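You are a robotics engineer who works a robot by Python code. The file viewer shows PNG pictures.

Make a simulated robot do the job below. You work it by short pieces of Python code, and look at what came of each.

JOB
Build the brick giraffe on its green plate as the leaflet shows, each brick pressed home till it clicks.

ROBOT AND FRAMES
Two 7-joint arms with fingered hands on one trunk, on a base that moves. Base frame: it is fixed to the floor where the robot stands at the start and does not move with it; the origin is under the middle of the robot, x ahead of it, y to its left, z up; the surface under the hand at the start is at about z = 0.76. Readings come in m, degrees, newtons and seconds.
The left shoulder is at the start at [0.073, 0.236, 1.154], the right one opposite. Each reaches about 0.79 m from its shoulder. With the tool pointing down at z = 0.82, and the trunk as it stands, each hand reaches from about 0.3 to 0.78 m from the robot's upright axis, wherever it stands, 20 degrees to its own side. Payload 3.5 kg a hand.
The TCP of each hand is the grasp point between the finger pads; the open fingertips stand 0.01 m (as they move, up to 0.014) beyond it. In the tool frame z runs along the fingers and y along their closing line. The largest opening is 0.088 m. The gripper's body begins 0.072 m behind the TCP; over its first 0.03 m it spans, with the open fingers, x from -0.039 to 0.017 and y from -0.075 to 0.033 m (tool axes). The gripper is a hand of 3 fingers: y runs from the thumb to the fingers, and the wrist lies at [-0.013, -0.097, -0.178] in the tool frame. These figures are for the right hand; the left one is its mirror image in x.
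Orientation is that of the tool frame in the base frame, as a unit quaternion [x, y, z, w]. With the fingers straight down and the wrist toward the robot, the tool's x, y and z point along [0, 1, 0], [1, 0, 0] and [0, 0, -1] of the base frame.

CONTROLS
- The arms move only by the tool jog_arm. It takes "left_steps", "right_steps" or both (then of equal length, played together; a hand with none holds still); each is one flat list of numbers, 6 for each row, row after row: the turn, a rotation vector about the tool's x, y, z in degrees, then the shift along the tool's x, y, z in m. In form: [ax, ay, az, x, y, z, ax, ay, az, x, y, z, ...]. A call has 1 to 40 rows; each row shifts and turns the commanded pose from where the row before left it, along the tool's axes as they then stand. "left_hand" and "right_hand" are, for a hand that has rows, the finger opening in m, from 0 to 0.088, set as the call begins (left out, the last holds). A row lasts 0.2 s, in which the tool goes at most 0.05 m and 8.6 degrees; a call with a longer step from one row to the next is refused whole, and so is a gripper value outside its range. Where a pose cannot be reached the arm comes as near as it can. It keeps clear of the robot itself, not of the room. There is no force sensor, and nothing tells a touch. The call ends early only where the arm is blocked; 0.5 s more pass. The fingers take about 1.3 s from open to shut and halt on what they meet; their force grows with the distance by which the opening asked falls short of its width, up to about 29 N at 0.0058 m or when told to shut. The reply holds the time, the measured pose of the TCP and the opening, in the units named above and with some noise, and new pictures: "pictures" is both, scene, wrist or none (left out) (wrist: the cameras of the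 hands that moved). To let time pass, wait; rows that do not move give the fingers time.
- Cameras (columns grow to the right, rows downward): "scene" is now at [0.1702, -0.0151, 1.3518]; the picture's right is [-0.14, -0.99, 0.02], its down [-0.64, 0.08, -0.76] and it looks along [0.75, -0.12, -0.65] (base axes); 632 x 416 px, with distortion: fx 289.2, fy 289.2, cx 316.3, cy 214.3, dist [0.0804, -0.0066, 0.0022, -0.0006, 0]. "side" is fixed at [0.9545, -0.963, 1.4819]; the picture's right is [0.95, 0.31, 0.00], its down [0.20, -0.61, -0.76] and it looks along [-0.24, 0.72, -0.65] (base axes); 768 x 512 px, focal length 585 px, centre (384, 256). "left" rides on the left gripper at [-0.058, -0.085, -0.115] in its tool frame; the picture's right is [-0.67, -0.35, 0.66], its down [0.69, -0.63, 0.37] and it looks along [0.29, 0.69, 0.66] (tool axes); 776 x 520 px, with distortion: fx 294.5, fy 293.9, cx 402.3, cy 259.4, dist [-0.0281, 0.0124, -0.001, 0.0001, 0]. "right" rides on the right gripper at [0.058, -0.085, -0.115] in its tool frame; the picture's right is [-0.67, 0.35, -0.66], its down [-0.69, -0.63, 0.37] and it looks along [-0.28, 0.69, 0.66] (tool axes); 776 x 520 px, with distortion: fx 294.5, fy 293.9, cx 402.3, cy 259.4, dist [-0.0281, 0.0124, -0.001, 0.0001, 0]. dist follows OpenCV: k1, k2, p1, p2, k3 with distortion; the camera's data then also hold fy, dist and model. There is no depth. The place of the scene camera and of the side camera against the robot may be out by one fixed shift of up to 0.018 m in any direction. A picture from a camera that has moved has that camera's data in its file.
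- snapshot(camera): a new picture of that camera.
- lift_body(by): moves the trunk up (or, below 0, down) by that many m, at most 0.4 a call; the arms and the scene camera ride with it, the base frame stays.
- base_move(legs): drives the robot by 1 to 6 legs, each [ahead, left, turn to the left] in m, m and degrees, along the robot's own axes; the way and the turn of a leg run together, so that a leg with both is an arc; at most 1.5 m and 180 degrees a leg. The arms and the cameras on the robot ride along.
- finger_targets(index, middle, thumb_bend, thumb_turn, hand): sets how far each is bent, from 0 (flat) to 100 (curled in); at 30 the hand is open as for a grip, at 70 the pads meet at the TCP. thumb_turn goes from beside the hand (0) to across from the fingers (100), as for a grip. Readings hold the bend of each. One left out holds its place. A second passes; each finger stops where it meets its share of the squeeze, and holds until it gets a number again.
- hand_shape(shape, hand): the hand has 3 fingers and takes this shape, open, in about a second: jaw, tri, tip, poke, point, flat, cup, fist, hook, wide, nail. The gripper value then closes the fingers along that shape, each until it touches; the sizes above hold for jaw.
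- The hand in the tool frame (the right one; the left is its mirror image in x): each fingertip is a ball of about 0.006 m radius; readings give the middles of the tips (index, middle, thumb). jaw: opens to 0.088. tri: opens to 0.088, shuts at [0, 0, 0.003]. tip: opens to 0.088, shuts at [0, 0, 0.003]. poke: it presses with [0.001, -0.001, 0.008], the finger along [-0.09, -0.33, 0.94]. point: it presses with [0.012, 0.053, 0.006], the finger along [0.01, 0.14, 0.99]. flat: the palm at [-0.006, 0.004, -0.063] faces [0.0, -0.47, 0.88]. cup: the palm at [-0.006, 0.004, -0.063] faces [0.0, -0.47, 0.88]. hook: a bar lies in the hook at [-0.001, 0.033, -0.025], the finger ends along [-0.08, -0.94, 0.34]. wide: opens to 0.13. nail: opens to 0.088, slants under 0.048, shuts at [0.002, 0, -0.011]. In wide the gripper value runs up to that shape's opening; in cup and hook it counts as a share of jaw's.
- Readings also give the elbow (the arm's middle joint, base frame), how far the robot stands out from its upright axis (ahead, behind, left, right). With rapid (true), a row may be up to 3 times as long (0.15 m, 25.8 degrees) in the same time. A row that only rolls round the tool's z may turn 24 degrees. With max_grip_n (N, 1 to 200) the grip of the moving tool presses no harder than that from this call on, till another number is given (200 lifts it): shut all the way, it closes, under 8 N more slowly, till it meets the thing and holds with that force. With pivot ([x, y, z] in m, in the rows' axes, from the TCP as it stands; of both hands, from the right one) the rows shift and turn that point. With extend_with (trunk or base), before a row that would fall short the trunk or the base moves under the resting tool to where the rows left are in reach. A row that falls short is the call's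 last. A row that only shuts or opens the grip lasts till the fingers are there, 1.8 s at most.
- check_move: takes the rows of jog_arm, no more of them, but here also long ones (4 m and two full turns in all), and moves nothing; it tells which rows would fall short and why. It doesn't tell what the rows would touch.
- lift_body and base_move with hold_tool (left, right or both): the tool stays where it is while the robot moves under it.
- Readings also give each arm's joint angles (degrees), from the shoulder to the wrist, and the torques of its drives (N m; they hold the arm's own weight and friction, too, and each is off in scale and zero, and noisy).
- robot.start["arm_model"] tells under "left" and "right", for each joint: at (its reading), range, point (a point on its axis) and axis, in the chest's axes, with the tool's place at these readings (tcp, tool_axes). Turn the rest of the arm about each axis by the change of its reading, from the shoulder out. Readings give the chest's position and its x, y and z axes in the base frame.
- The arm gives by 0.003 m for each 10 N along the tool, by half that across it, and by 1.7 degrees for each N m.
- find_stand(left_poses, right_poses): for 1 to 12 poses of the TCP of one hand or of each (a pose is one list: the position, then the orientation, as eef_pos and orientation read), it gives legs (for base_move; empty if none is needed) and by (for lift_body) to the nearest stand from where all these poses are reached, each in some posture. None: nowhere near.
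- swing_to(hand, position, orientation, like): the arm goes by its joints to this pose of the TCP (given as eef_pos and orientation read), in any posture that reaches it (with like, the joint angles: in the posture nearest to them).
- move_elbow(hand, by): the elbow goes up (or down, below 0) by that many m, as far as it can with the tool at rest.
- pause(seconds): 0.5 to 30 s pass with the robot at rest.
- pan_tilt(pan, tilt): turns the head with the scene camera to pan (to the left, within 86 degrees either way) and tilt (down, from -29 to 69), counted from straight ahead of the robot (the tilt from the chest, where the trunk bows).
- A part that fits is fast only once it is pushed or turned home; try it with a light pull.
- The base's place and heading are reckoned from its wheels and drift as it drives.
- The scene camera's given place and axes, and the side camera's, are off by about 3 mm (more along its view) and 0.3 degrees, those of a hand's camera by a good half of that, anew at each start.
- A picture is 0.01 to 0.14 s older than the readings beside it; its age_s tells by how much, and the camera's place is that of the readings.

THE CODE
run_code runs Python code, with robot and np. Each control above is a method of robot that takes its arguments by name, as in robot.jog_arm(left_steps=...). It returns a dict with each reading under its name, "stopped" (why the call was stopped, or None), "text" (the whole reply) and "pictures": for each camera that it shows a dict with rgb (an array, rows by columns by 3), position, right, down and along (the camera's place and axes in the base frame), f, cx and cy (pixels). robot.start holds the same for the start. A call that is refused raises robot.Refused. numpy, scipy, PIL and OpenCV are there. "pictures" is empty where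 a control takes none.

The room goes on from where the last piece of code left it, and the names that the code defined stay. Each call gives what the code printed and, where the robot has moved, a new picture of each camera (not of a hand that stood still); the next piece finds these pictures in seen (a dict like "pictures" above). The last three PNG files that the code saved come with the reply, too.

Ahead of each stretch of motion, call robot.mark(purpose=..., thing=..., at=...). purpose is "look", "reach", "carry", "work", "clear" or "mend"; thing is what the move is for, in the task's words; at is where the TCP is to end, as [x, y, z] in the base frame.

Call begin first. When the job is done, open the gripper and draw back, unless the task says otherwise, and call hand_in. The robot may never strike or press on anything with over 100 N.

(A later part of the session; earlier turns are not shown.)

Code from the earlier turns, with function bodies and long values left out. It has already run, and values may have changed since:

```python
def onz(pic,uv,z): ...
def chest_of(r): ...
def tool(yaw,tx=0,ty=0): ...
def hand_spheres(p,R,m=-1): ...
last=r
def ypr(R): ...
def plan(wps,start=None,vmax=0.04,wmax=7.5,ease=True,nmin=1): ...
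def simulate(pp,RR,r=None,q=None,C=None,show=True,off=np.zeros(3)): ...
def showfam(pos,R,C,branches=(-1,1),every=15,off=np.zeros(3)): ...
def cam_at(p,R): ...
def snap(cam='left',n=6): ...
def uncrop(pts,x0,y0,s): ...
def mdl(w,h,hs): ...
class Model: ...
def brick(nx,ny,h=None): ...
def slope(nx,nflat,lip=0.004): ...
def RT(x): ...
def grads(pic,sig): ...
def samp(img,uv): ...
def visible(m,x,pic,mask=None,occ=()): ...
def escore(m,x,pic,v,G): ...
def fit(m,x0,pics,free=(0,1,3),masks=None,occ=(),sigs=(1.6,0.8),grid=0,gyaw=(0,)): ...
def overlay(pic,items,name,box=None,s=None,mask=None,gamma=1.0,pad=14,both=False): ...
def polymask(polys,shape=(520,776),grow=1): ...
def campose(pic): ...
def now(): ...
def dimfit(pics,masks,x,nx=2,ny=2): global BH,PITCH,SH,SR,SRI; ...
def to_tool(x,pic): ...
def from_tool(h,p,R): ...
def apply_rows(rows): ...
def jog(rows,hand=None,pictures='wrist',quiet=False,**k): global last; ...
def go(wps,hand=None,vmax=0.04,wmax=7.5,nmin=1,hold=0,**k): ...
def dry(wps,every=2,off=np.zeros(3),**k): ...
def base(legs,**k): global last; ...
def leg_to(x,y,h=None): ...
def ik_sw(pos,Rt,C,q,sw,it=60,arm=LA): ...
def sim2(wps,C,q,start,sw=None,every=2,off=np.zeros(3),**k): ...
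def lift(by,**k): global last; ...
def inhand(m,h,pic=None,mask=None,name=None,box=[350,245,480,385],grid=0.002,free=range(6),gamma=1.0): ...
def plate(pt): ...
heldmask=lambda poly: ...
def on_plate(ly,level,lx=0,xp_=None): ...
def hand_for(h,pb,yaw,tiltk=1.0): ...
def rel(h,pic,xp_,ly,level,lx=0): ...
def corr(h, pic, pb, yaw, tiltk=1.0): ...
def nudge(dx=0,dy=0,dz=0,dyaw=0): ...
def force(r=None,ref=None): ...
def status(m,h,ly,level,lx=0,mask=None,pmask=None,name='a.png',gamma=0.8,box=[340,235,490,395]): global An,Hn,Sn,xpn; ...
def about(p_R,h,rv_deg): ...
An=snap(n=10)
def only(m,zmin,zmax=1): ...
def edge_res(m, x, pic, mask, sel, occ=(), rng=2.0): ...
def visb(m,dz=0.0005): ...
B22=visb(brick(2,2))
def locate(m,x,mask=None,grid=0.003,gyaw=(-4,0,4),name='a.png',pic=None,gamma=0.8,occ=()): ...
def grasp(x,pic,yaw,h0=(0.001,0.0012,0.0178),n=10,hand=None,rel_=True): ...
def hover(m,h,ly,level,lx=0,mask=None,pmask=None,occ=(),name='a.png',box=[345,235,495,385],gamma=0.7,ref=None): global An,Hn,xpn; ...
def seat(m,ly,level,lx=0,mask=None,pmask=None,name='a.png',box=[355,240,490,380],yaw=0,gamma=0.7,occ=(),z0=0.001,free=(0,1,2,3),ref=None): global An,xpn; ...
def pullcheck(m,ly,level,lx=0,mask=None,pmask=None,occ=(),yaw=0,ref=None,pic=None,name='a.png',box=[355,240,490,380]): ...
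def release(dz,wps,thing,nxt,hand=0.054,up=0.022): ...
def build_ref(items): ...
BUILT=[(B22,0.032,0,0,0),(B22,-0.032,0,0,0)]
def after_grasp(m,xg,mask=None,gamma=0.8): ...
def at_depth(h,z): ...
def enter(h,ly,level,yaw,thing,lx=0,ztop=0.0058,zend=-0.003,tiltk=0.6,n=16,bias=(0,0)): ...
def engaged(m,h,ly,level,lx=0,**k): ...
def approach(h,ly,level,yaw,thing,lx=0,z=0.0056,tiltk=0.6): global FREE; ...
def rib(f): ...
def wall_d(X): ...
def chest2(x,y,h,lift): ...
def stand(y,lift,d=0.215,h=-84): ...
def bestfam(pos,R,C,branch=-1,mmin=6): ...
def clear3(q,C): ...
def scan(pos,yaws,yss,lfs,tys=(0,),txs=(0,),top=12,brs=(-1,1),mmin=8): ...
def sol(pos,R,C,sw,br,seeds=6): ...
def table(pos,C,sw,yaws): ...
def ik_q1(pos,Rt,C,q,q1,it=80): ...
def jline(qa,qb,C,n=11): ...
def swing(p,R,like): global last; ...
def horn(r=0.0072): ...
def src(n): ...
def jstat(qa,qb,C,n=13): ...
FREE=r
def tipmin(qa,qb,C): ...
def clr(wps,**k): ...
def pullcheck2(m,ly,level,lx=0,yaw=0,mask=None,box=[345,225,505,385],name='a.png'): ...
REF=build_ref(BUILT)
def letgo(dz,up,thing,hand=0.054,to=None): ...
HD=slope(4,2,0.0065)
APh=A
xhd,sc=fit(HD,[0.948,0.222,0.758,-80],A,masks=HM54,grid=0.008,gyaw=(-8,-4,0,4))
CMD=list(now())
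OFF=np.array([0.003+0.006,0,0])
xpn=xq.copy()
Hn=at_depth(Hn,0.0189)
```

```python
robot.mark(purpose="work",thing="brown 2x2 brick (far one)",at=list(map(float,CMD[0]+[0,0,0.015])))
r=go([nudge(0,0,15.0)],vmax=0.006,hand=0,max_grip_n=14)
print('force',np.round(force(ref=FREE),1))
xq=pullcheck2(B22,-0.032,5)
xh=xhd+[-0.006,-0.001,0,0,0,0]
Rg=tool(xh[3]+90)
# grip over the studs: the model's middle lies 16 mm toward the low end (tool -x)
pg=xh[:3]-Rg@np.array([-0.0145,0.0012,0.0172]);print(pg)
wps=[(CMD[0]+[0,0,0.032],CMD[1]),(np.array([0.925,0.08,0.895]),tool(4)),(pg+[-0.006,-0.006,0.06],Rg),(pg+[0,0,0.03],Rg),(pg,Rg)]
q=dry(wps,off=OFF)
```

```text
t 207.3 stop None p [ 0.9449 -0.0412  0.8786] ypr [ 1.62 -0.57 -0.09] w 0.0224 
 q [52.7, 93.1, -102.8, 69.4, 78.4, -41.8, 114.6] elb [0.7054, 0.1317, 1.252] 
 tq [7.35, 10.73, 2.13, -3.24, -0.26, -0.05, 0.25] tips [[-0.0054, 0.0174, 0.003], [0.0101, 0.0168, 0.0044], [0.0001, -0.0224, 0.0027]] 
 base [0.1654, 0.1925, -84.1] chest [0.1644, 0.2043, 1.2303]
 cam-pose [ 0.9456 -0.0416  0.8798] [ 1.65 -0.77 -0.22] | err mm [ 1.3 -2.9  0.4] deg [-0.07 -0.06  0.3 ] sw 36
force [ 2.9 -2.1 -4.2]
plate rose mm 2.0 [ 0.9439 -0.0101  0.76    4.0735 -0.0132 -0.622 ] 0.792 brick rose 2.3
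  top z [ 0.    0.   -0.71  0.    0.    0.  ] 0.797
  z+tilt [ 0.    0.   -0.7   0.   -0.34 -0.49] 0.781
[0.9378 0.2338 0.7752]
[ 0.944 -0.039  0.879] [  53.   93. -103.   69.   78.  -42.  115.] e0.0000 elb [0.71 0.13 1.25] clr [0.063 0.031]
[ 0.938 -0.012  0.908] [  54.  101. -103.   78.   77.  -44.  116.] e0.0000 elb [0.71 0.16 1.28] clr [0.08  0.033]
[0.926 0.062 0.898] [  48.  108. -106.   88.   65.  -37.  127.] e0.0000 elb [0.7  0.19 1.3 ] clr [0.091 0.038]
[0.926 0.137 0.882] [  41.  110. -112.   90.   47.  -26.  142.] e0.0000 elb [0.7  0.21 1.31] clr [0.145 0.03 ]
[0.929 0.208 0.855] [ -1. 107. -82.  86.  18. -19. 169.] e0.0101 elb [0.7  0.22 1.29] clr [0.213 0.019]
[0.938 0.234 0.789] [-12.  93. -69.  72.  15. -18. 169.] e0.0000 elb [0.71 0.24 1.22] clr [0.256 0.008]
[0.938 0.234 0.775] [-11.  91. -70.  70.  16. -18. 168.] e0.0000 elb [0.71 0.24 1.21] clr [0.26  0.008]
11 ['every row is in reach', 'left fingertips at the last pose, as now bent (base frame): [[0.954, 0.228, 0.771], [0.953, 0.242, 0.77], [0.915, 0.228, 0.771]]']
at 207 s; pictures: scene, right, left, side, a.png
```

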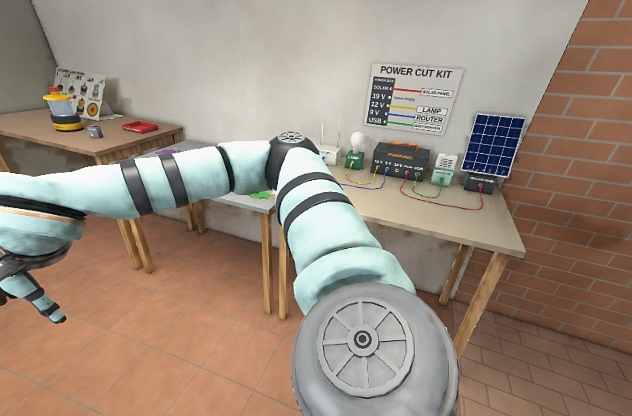

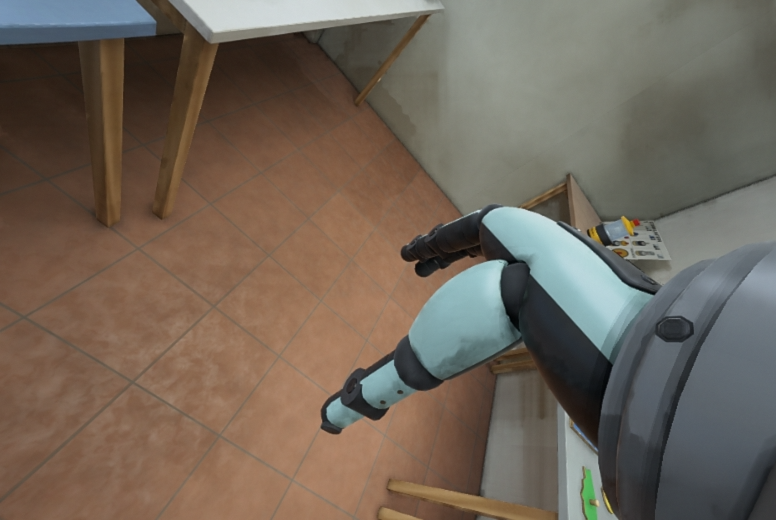

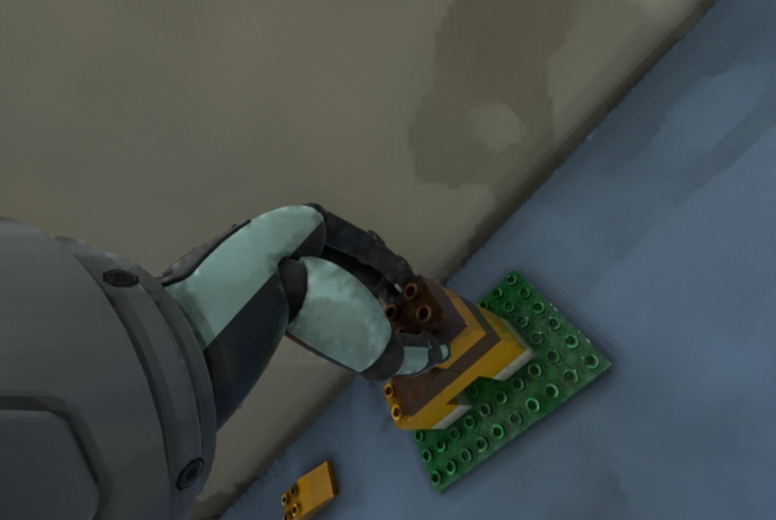

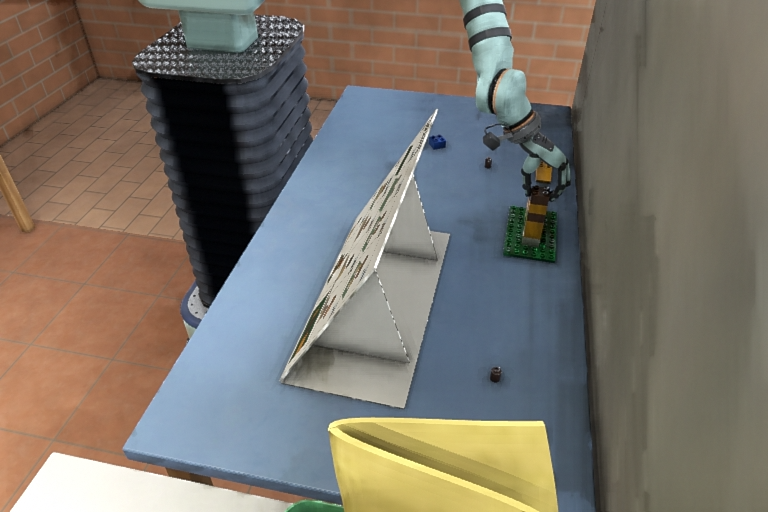

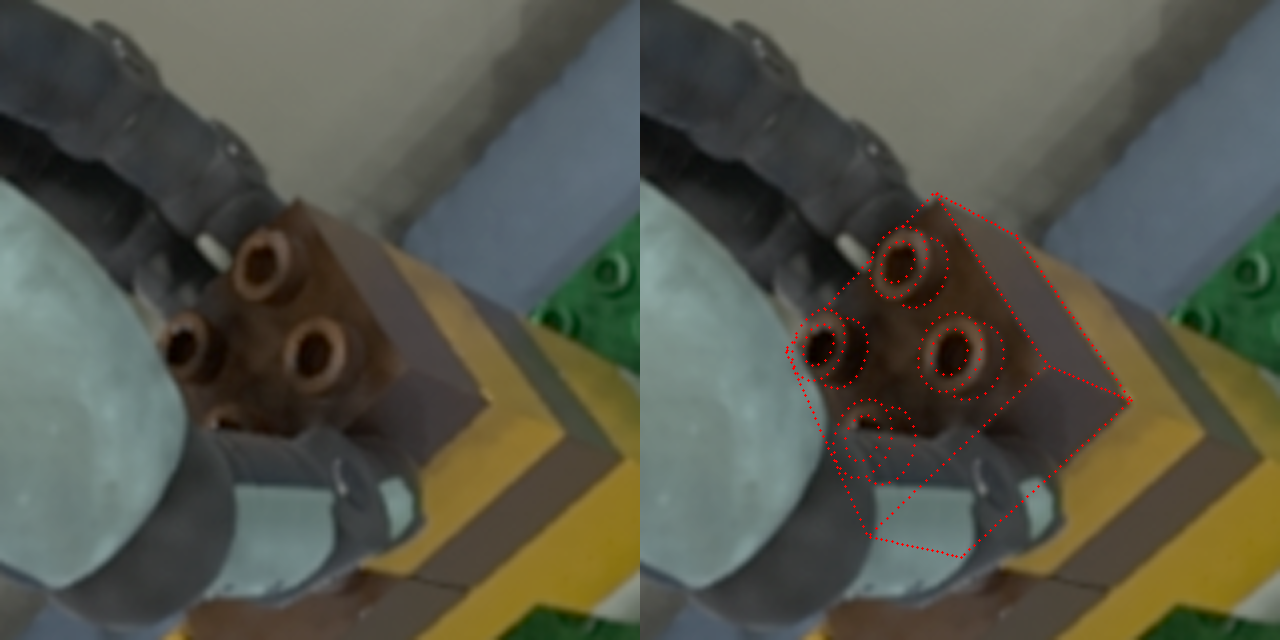

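```python
BUILT.append((B22,-0.032,5,0,0));REF=build_ref(BUILT)
xpn=np.array([0.9435,-0.0092,0.758,4.1,0,0]);xp=xpn.copy()
for uv in ((400,286),(480,260),(560,234),(680,190)):print(onz(APh,uv,0.758))
C=chest_of(last);Cw=(C[0],C[1]+OFF);q0=np.array(last['left_joint angles'])
for pa in ([0.943,-0.038,0.912],[0.925,0.03,0.91]):
  rows,pp,RR=plan([(CMD[0]+[0,0,0.03],CMD[1]),(np.array(pa),tool(3))],start=tuple(CMD))
  qa=simulate(pp,RR,show=False)[-1]
  for sw in (20,35,50):
    pb=pg+[-0.012,-0.005,0.055]
    qb,e=ik_sw(pb,Rg,C,np.array([-20,90,-50,80,40,-35,140.]),sw)
    rows,pp,RR=plan([(pg+[0,0,0.03],Rg),(pg,Rg)],start=(pb,Rg));qd=simulate(pp,RR,q=qb,C=C,show=False)
    print(pa,sw,np.round(qa),np.round(qb),'%.4f'%e,np.round(jstat(qa,qb,C),3),np.round(np.min([clear3(qa+(qb-qa)*t,Cw) for t in np.linspace(0,1,13)],0),3),np.round(qd[-1]))
```

```text
[1.0129 0.3161 0.758 ]
[1.0213 0.1778 0.758 ]
[1.0271 0.0801 0.758 ]
[ 1.0381 -0.0237  0.758 ]
[0.943, -0.038, 0.912] 20 [  56.   97. -102.   73.   82.  -47.  112.] [-51.  94. -20.  81.  34. -25. 144.] 0.0000 [0.815 0.016 0.048] [0.071 0.084 0.02 ] [-34.  83. -31.  68.  37. -24. 130.]
[0.943, -0.038, 0.912] 35 [  56.   97. -102.   73.   82.  -47.  112.] [-57.  85.  -3.  81.  44. -31. 124.] 0.0000 [0.789 0.041 0.087] [0.06 0.08 0.02] [-39.  76. -15.  68.  43. -28. 115.]
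[0.943, -0.038, 0.912] 50 [  56.   97. -102.   73.   82.  -47.  112.] [-56.  75.   8.  81.  49. -38. 110.] 0.0000 [0.769 0.061 0.13 ] [0.043 0.06  0.02 ] [-41.  69.  -3.  68.  46. -34. 104.]
[0.925, 0.03, 0.91] 20 [  52.  107. -104.   87.   71.  -42.  122.] [-51.  94. -20.  81.  34. -25. 144.] 0.0000 [0.819 0.011 0.051] [0.097 0.075 0.02 ] [-34.  83. -31.  68.  37. -24. 130.]
[0.925, 0.03, 0.91] 35 [  52.  107. -104.   87.   71.  -42.  122.] [-57.  85.  -3.  81.  44. -31. 124.] 0.0000 [0.797 0.033 0.095] [0.082 0.068 0.02 ] [-39.  76. -15.  68.  43. -28. 115.]
[0.925, 0.03, 0.91] 50 [  52.  107. -104.   87.   71.  -42.  122.] [-56.  75.   8.  81.  49. -38. 110.] 0.0000 [0.78  0.051 0.141] [0.06  0.055 0.02 ] [-41.  69.  -3.  68.  46. -34. 104.]
at 207 s; pictures: none, as the robot has not moved
```

```python
pa=np.array([0.928,0.03,0.912])
rows,pp,RR=plan([(CMD[0]+[0,0,0.03],CMD[1]),(pa,tool(3))],start=tuple(CMD))
qa=simulate(pp,RR,show=False)[-1]
pb=pg+[-0.010,-0.003,0.04]
qb,e=ik_sw(pb,Rg,C,np.array([-20,90,-50,80,40,-35,140.]),20);print(np.round(qb),e)
jline(qa,qb,Cw);print(tipmin(qa,qb,C))
print(hand_spheres(np.zeros(3),np.eye(3)))
```

```text
[-44.  92. -27.  79.  33. -24. 144.] 4.753121722194004e-09
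0.0 [0.937 0.03  0.912] [3. 0. 0.] dev 0.000 [0.101 0.077 0.039]
0.1 [0.938 0.035 0.898] [ 2. -1.  0.] dev 0.016 [0.099 0.079 0.038]
0.2 [0.938 0.043 0.882] [ 1. -1.  0.] dev 0.030 [0.101 0.085 0.038]
0.3 [0.936 0.054 0.866] [ 0. -1.  0.] dev 0.040 [0.108 0.095 0.038]
0.4 [0.934 0.069 0.85 ] [-0. -0.  0.] dev 0.048 [0.121 0.108 0.038]
0.5 [0.932 0.088 0.835] [0. 0. 0.] dev 0.052 [0.138 0.124 0.038]
0.6 [0.93  0.11  0.823] [1. 1. 0.] dev 0.051 [0.159 0.143 0.037]
0.7 [0.93  0.136 0.814] [ 2.  1. -0.] dev 0.046 [0.183 0.165 0.035]
0.8 [0.93  0.165 0.81 ] [ 3.  1. -0.] dev 0.036 [0.21  0.188 0.031]
0.9 [0.933 0.197 0.81 ] [ 4.  1. -0.] dev 0.021 [0.238 0.214 0.025]
1.0 [0.937 0.231 0.815] [ 6. -0.  0.] dev 0.000 [0.267 0.241 0.018]
0.7983771381719129
[[ 0.013 -0.097 -0.178  0.045]
 [ 0.013 -0.078 -0.152  0.038]
 [ 0.013 -0.055 -0.12   0.037]
 [ 0.011 -0.03  -0.095  0.03 ]
 [ 0.008  0.    -0.08   0.028]
 [ 0.002  0.03  -0.055  0.022]
 [ 0.    -0.04  -0.06   0.018]
 [-0.058 -0.085 -0.115  0.026]]
at 207 s; pictures: none, as the robot has not moved
```

```python
r=letgo(3.2,0.031,"brown 2x2 brick (far one)",hand=0.052,to=[(pa,tool(3))])
qa=np.array(last['left_joint angles']);C=chest_of(last);Cw=(C[0],C[1]+OFF)
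qb,e=ik_sw(pb,Rg,C,qb,20);print(np.round(jstat(qa,qb,C),3),tipmin(qa,qb,C))
assert tipmin(qa,qb,C)>0.793
robot.mark(purpose="reach",thing="yellow head brick",at=list(map(float,pg)))
r=swing(pb,Rg,qb)
xg,xg2,A=locate(HD,xh,grid=0.005)
```

```text
cam-pose [ 0.9459 -0.0412  0.8769] [ 1.57 -0.85 -0.22] | err mm [ 1.5 -2.5  0.7] deg [-0.07 -0.14  0.23] sw 36
t 210.5 stop None p [0.9283 0.0262 0.911 ] ypr [ 3.    0.   -0.16] w 0.0516 
 q [50.4, 107.1, -102.6, 86.0, 71.5, -41.3, 121.0] elb [0.7021, 0.1824, 1.3026] 
 tq [5.61, 9.27, 2.07, -3.05, -0.1, -0.06, 0.17] tips [[-0.005, 0.0324, 0.0039], [0.0094, 0.032, 0.0049], [0.0, -0.0328, 0.0027]] 
 base [0.1655, 0.1925, -84.1] chest [0.1646, 0.2033, 1.2311]
 cam-pose [0.9283 0.027  0.9115] [ 2.96 -0.04 -0.15] | err mm [ 0.3 -3.  -0.5] deg [-0.15 -0.05 -0.04] sw 34
[0.81  0.006 0.051] 0.7981199893375781
t 213.3 stop None p [0.927  0.2311 0.8143] ypr [ 5.84  0.25 -0.07] w 0.0516 
 q [-44.2, 92.0, -27.2, 78.5, 32.1, -23.6, 144.3] elb [0.697, 0.2821, 1.2472] 
 tq [-0.7, 10.04, 0.78, -2.77, -0.06, -0.16, 0.19] tips [[-0.005, 0.0324, 0.0039], [0.0094, 0.032, 0.0049], [0.0, -0.0328, 0.0027]] 
 base [0.1654, 0.1925, -84.1] chest [0.1653, 0.2062, 1.2329]
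 err mm [0.1 0.5 0.1] sw 20
z fixed [  0.9414   0.2166   0.758  -84.1977] 0.849
z free  [  0.942    0.2169   0.757  -84.3379] 0.877
at 213 s; pictures: scene, left, side, a.png
```

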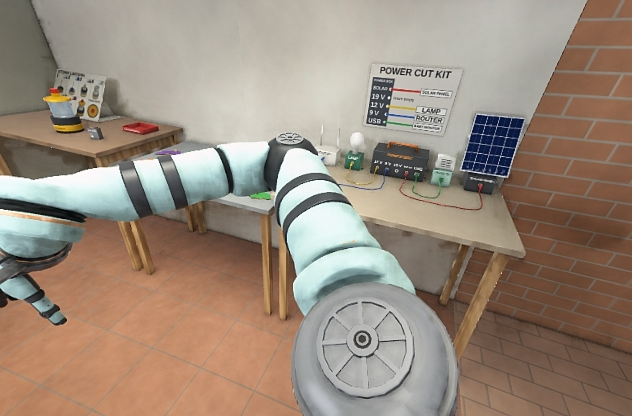

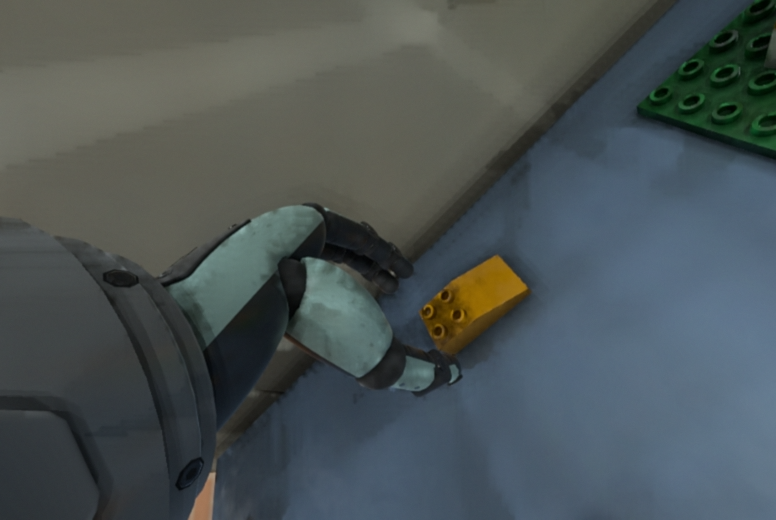

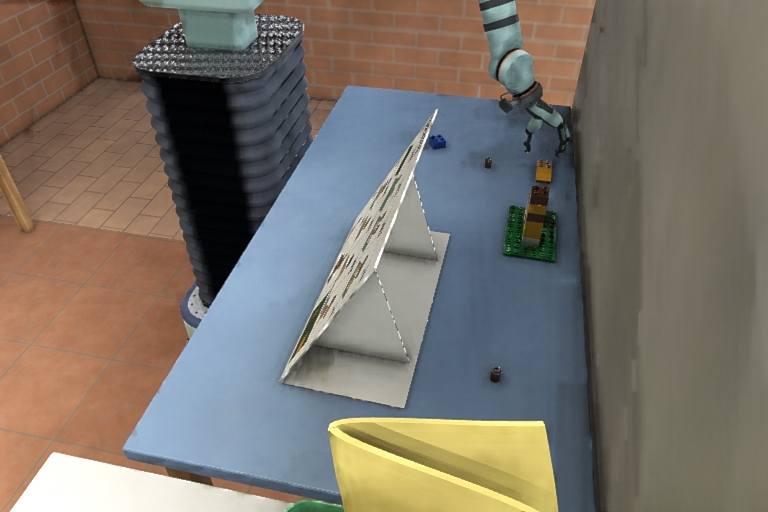

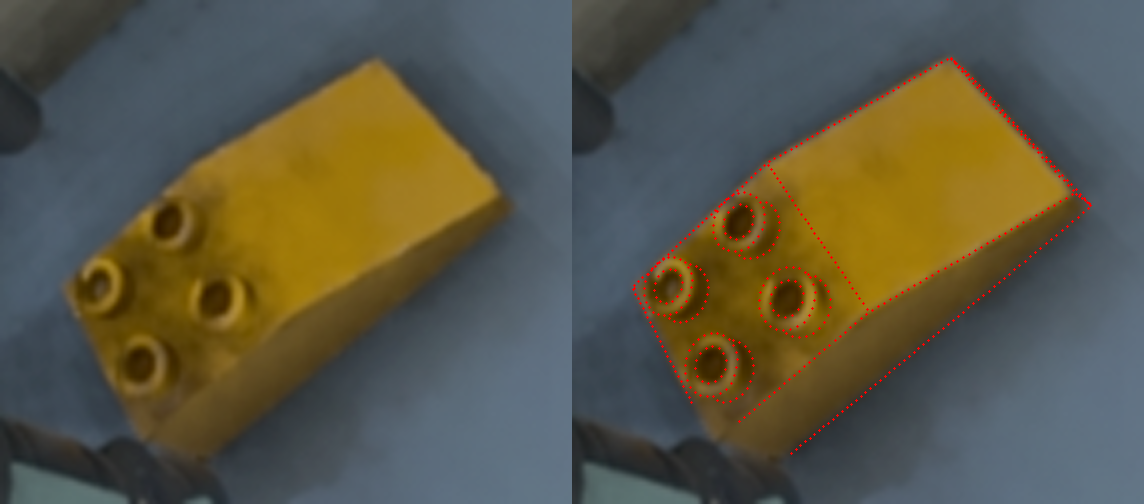

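```python
R=tool(xg[3]+90);pt=xg[:3]-R@np.array([-0.0145,0.0012,0.0168]);p_,_=campose(A);e=(p_-CMD[0])*0.5
robot.mark(purpose="reach",thing="yellow head brick",at=list(map(float,pt)))
r=go([(pt-e+[-0.0005,0,0.022],R),(pt-e,R)],vmax=0.02,quiet=True)
r=jog(np.zeros((1,6)),hand=0,max_grip_n=13)
ha,hb,Ag=after_grasp(HD,xg)
```

```text
cam-pose [0.9397 0.2322 0.7745] [5.74 0.04 0.06] | err mm [ 1.   1.6 -0.2] deg [ 0.05  0.05 -0.06] sw 26
t 215.9 stop None p [0.939  0.2317 0.7743] ypr [5.84 0.16 0.01] w 0.0247 
 q [-31.2, 83.8, -35.3, 67.8, 36.3, -22.2, 133.0] elb [0.6943, 0.2821, 1.1952] 
 tq [-1.22, 11.78, 1.24, -2.56, -0.03, -0.13, 0.21] tips [[-0.0045, 0.0177, 0.0033], [0.0088, 0.0172, 0.005], [-0.0002, -0.0215, 0.0032]] 
 base [0.1655, 0.1925, -84.1] chest [0.1652, 0.2062, 1.2329]
 cam-pose [0.9399 0.232  0.7749] [ 5.76 -0.02  0.03] | err mm [1.2 1.4 0.1] deg [ 0.04 -0.02 -0.04] sw 26
z fixed [  0.9404   0.2171   0.758  -82.8976] 0.849
z free  [  0.9412   0.2176   0.7569 -83.0211] 0.887
zfix [-14.88  -1.    16.86] zfree [-14.48  -0.18  18.  ] finger y 0.43
at 216 s; pictures: scene, left, side, a.png
```

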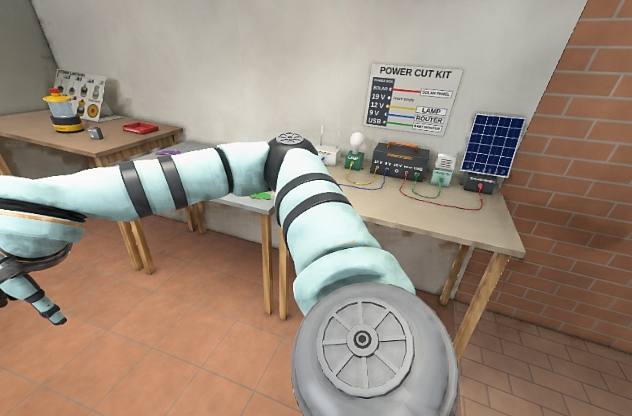

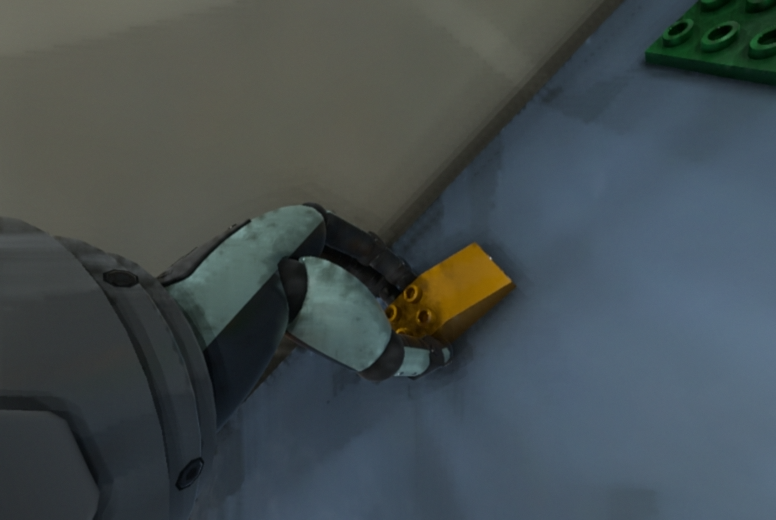

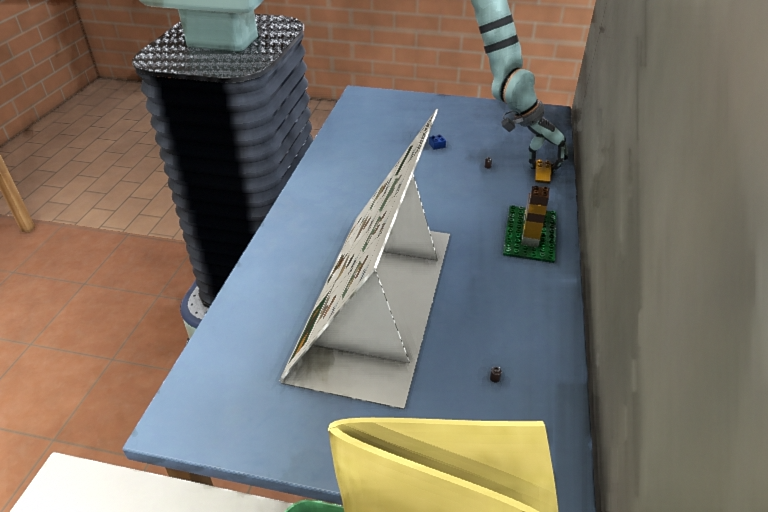

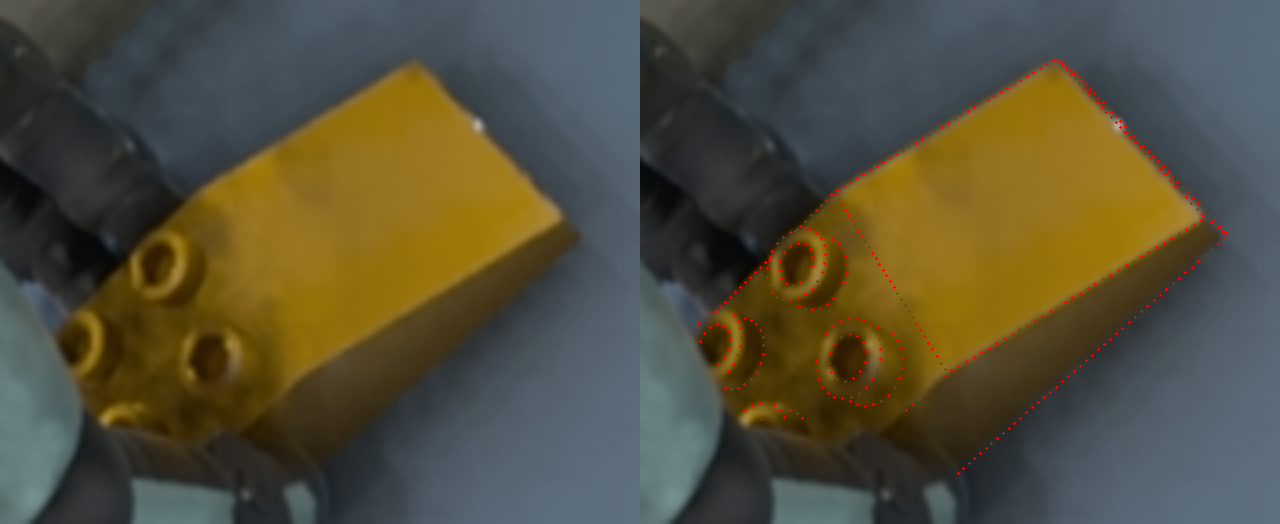

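```python
H=at_depth(hb,0.0178)
pb=on_plate(-0.048,6,0,xpn);ph,Rh=hand_for(H,pb+[0,0,0.012],xpn[3]-90,0.5);print(pb,ph,ypr(Rh))
wps=[(CMD[0]+[-0.004,0,0.04],CMD[1]),(np.array([0.928,0.12,0.908]),tool(4)),(ph+[-0.004,0.04,0.012],Rh),(ph,Rh)]
c,pp=clr(wps);print(np.round(pp,3))
robot.mark(purpose="carry",thing="yellow head brick",at=list(map(float,ph)))
r=go(wps,vmax=0.038)
h6=hover(HD,H,-0.048,6,ref=REF,box=[345,215,545,385])
```

```text
[ 0.9469 -0.0571  0.8792] [ 0.9465 -0.0425  0.909 ] [ 2.8841 -0.011   0.0174]
clear [0.105 0.08  0.007] margin 3 end q [-63. 140.  -1.  71. 116. -20. 100.] 11
[[ 0.939  0.231  0.775]
 [ 0.937  0.231  0.795]
 [ 0.933  0.227  0.83 ]
 [ 0.931  0.206  0.86 ]
 [ 0.929  0.178  0.882]
 [ 0.928  0.146  0.899]
 [ 0.928  0.111  0.91 ]
 [ 0.931  0.076  0.915]
 [ 0.937  0.04   0.919]
 [ 0.942  0.004  0.921]
 [ 0.945 -0.031  0.914]
 [ 0.947 -0.043  0.909]]
t 219.6 stop None p [ 0.9467 -0.0424  0.9088] ypr [ 2.92  0.08 -0.08] w 0.024 
 q [0.0, 63.8, 14.7, 69.6, 54.0, -87.8, 92.7] elb [0.6796, 0.201, 1.1024] 
 tq [5.29, 12.81, 3.85, 0.67, -0.33, 0.12, 0.21] tips [[-0.0057, 0.016, 0.0032], [0.0089, 0.0163, 0.0032], [-0.0012, -0.0225, 0.0029]] 
 base [0.1654, 0.1925, -84.1] chest [0.1637, 0.2037, 1.2307]
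 cam-pose [ 0.9471 -0.0421  0.9108] [ 2.89 -0.07 -0.  ] | err mm [0.6 0.5 1.8] deg [-0.02 -0.06  0.01] sw 114
plate [ 0.9426 -0.0081  0.759   4.2779] 0.786
inhand [-15.9    0.08  17.08] rot [177.21   1.41   0.28] score 0.825
offset mm (plate axes) [ 1.64 -2.09 13.57] yaw/tilt [-88.59  -1.41   0.35]
depth from grasp: inhand [-15.67   0.55  17.8 ] offset mm (plate axes) [ 2.11 -1.87 12.85] yaw/tilt [-88.59  -1.41   0.35]
finger mid + 2.45: -0.73
at 220 s; pictures: scene, left, side, a.png
```

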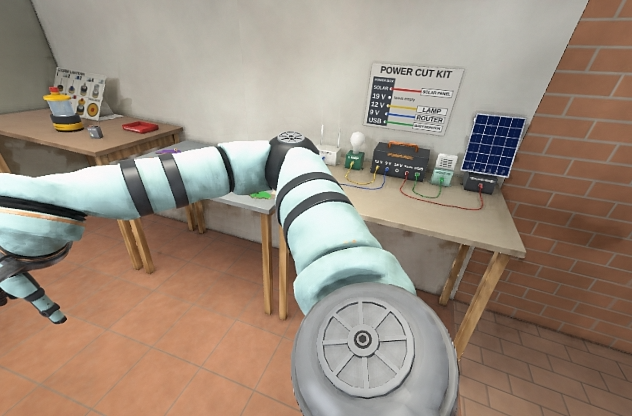

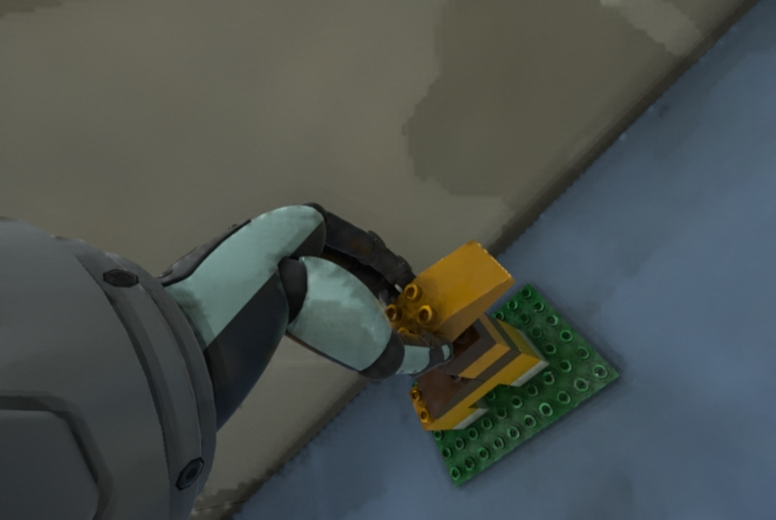

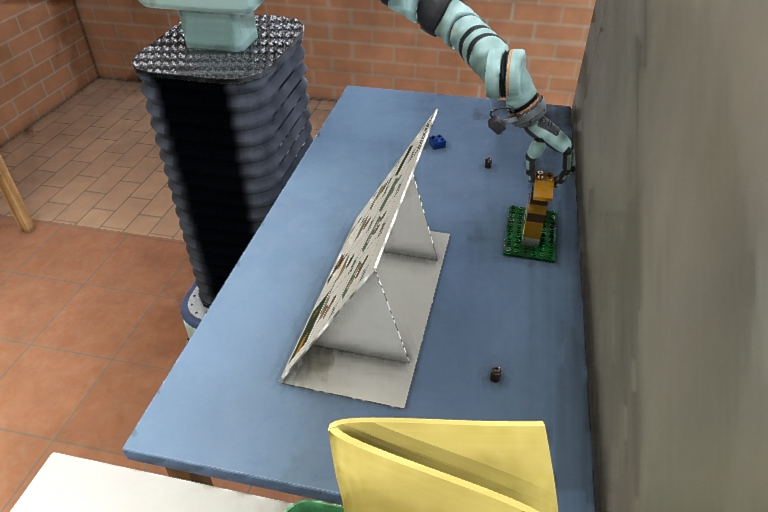

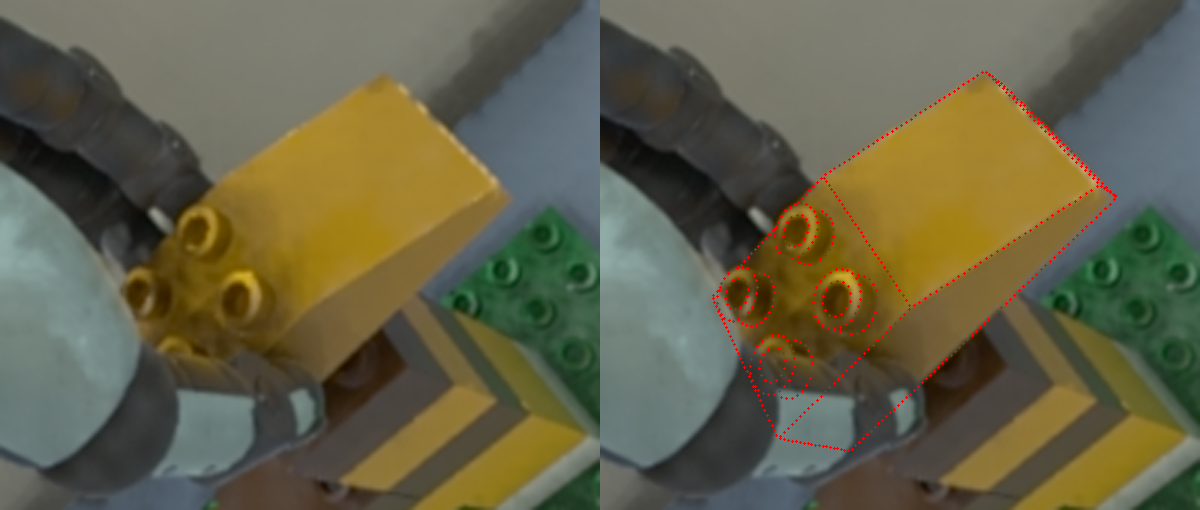

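```python
C=chest_of(last);print(np.round(clear3(np.array(last['left_joint angles']),(C[0],C[1]+OFF)),3))
xp=xpn.copy();Hn=at_depth(h6,0.0172)
approach(Hn,-0.048,6,-90,"yellow head brick",z=0.0060,tiltk=0.8)
h6=hover(HD,Hn,-0.048,6,ref=REF,box=[345,215,545,385])
def studoff(h,pic,ly,level,mx):
    xb=from_tool(h,*campose(pic));Rb,tb=RT(xb);d=RT(xpn)[0].T@(tb+Rb@[mx,0,0]-on_plate(ly,level,0,xpn));print('stud centre offset',np.round(d*1e3,2),'in hand',np.round((h[0]+h[1]@[mx,0,0])*1e3,2));return d
d=studoff(h6,An,-0.032,6,-0.016);d=studoff(Hn,An,-0.032,6,-0.016)
```

```text
[0.077 0.087 0.029]
corr mm [-1.3648  1.604  -7.1398] [1.4788 0.3395 1.1331]
t 220.9 stop None p [ 0.9448 -0.0388  0.902 ] ypr [1.46 0.39 1.22] w 0.024 
 q [0.4, 63.5, 13.7, 68.7, 53.7, -87.1, 90.9] elb [0.6833, 0.1987, 1.0999] 
 tq [5.94, 13.71, 3.57, 0.47, -0.29, 0.08, 0.11] tips [[-0.0057, 0.016, 0.0032], [0.0089, 0.0163, 0.0032], [-0.0012, -0.0225, 0.0029]] 
 base [0.1655, 0.1925, -84.1] chest [0.1637, 0.2037, 1.2307]
 cam-pose [ 0.9473 -0.0396  0.9028] [1.48 0.38 1.47] | err mm [2.2 1.3 0.9] deg [0.34 0.05 0.  ] sw 113
plate [ 0.9444 -0.0073  0.7588  4.1238] 0.785
inhand [-15.4    0.58  17.75] rot [177.24   1.14   0.56] score 0.855
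offset mm (plate axes) [0.38 0.65 4.66] yaw/tilt [-89.89   0.35   0.25]
depth from grasp: inhand [-15.58   0.22  17.2 ] offset mm (plate axes) [0.02 0.47 5.21] yaw/tilt [-89.89   0.35   0.25]
finger mid + 2.45: -0.73
stud centre offset [0.35 0.65 4.76] in hand [ 0.58 -0.19 18.07]
stud centre offset [-0.01  0.47  5.31] in hand [ 0.4  -0.55 17.52]
at 221 s; pictures: scene, left, side, a.png
```

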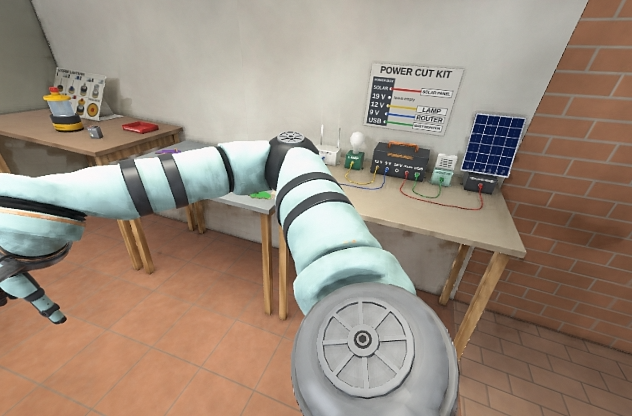

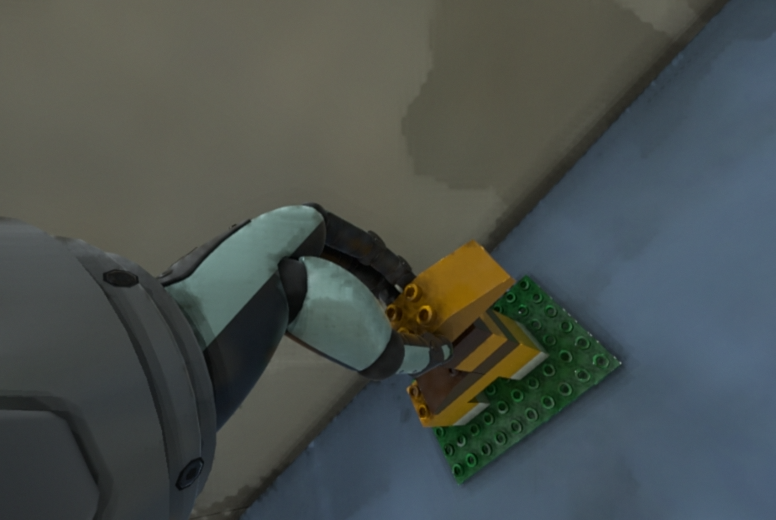

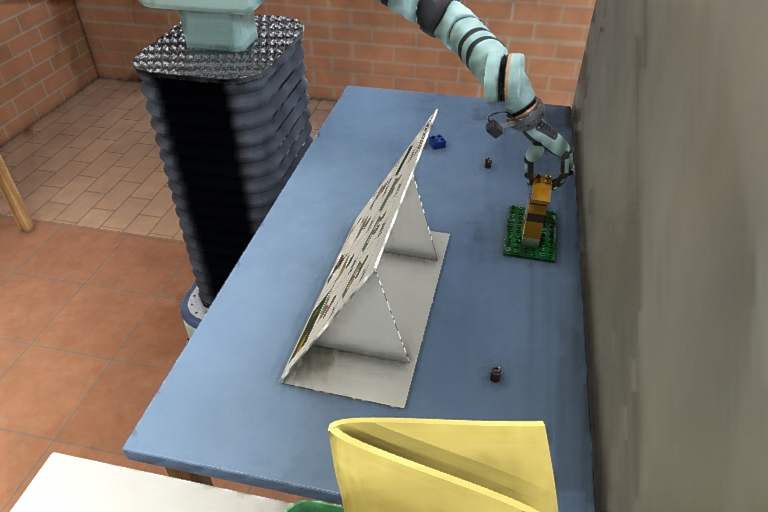

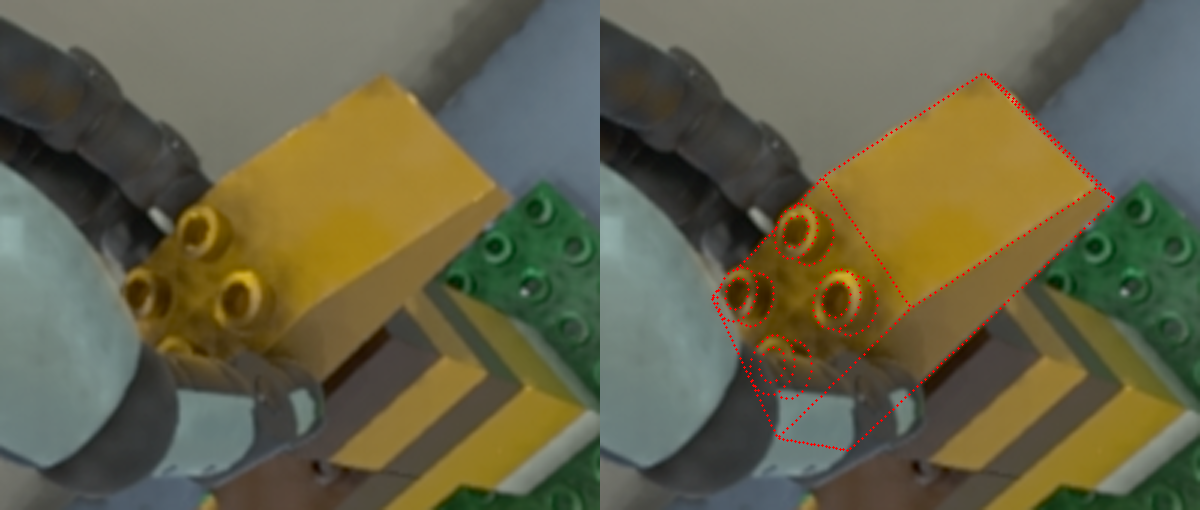

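```python
robot.mark(purpose="work",thing="yellow head brick",at=list(map(float,CMD[0]-[0,0,0.008])))
r=go([nudge(-0.1,-0.35,-0.6,0),nudge(-0.1,-0.35,-8,0)],vmax=0.003)
print('force',np.round(force(ref=FREE),1))
h6=engaged(HD,Hn,-0.048,6,ref=REF,box=[345,215,545,385])
d=studoff(h6,An,-0.032,6,-0.016)
```

```text
t 221.9 stop None p [ 0.9447 -0.0412  0.8984] ypr [1.79 0.22 1.22] w 0.024 
 q [1.0, 63.1, 13.1, 67.7, 52.8, -86.1, 90.6] elb [0.6798, 0.1937, 1.1002] 
 tq [4.02, 8.18, 1.14, -0.63, 0.46, 0.14, 0.04] tips [[-0.0057, 0.016, 0.0032], [0.0089, 0.0163, 0.0032], [-0.0012, -0.0225, 0.0029]] 
 base [0.1655, 0.1925, -84.1] chest [0.1642, 0.2058, 1.2315]
 cam-pose [ 0.9462 -0.041   0.8991] [1.6  0.18 1.37] | err mm [1.1 0.3 5.2] deg [ 0.24 -0.15  0.12] sw 114
force [ 0.3  1.5 10.2]
plate [ 0.9435 -0.0082  0.7583  4.3753] 0.783
inhand [-15.7    0.44  16.73] rot [177.33   1.27   0.36] score 0.841
offset mm (plate axes) [-0.14 -0.27  2.47] yaw/tilt [-90.11   0.11   0.24]
depth from grasp: inhand [-15.54   0.75  17.2 ] offset mm (plate axes) [ 0.17 -0.12  2.  ] yaw/tilt [-90.11   0.11   0.24]
finger mid + 2.45: -0.73
  if z=4.5: xy [-1.5  -0.92] in hand [-16.36  -0.89  14.69]
  if z=3.5: xy [-0.83 -0.6 ] in hand [-16.03  -0.24  15.69]
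  if z=2.5: xy [-0.16 -0.28] in hand [-15.71   0.42  16.7 ]
stud centre offset [-0.11 -0.27  2.5 ] in hand [ 0.28 -0.31 17.08]
at 222 s; pictures: scene, left, side, a.png
```

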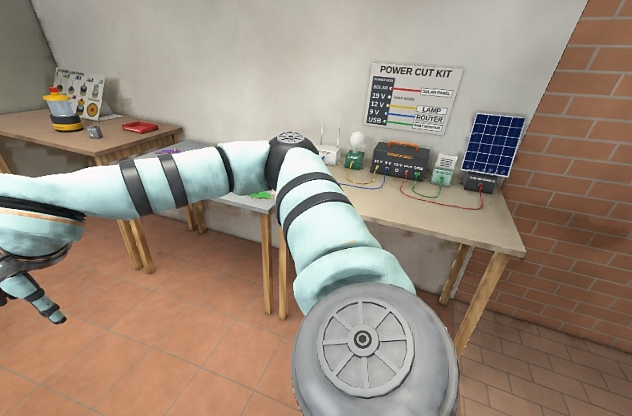

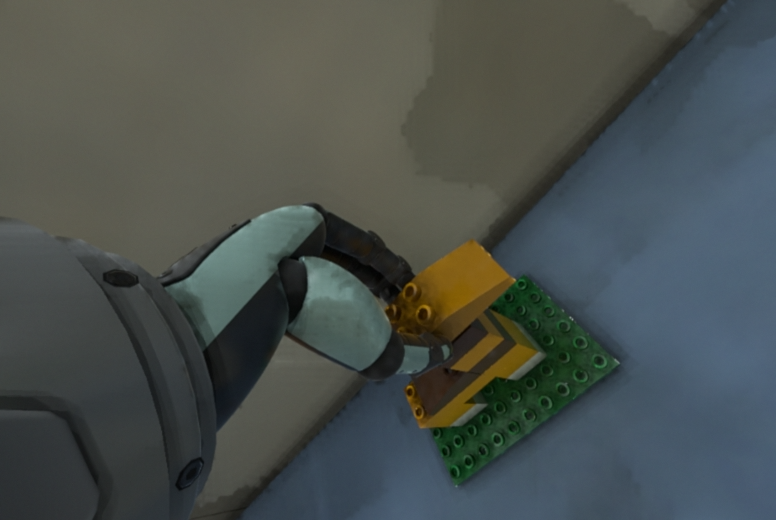

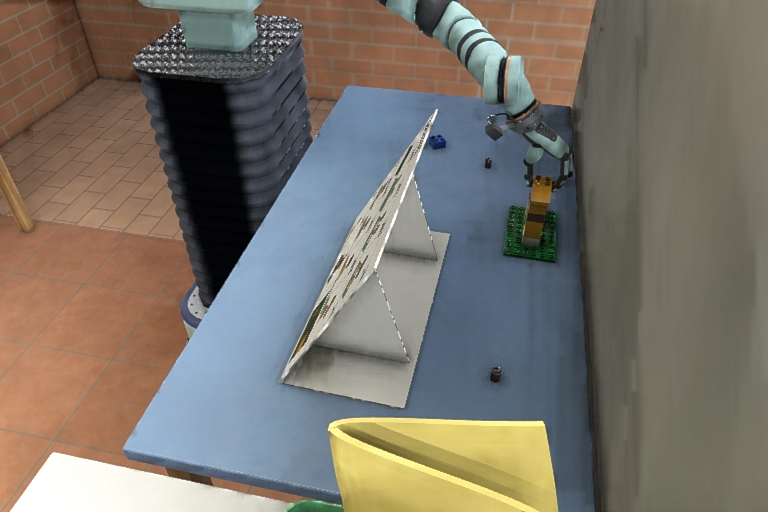

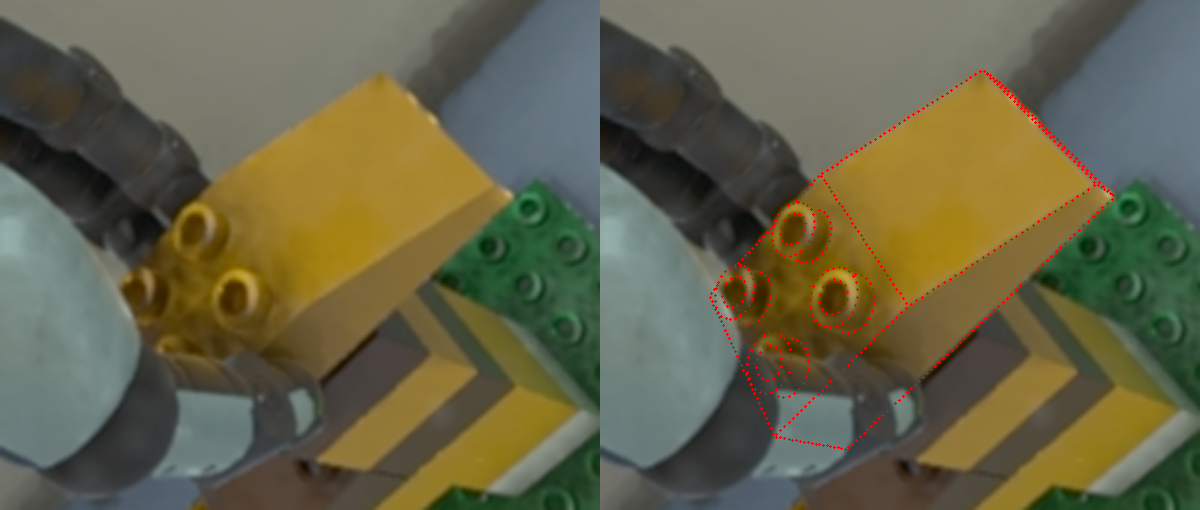

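```python
robot.mark(purpose="work",thing="yellow head brick",at=list(map(float,CMD[0]-[0,0,0.012])))
r=go([nudge(0,0,-12)],vmax=0.004,hand=0,max_grip_n=22,hold=1)
print('force',np.round(force(ref=FREE),1))
x0=seat(HD,-0.048,6,ref=REF,yaw=-90,box=[345,215,545,385])
```

```text
t 223.2 stop None p [ 0.9453 -0.0419  0.8945] ypr [ 1.62 -0.01  0.97] w 0.0216 
 q [1.6, 62.6, 12.4, 66.7, 51.7, -84.9, 90.3] elb [0.6805, 0.1935, 1.0947] 
 tq [0.48, 1.78, -1.78, -1.19, 2.13, 0.05, 0.03] tips [[-0.0057, 0.016, 0.0032], [0.0103, 0.0155, 0.0031], [-0.0001, -0.0212, 0.002]] 
 base [0.1655, 0.1925, -84.1] chest [0.161, 0.2056, 1.231]
 cam-pose [ 0.9451 -0.0408  0.8954] [ 1.61 -0.2   1.25] | err mm [ 0.1  0.4 13.5] deg [ 0.13 -0.53  0.13] sw 114
force [ 8.4 -1.4 17.6]
plate [ 0.9431 -0.0075  0.7589  4.3698  0.      0.    ] 0.789
  top z [ 0.    0.   -0.92  0.    0.    0.  ] 0.690
  z+tilt [ 0.    0.   -0.79  0.    0.27  0.46] 0.800
  free [-0.21 -0.24 -0.48 -0.02  0.13  0.46] 0.802
  in hand if seated [-14.89   1.18  14.94]
at 223 s; pictures: scene, left, side, a.png
```

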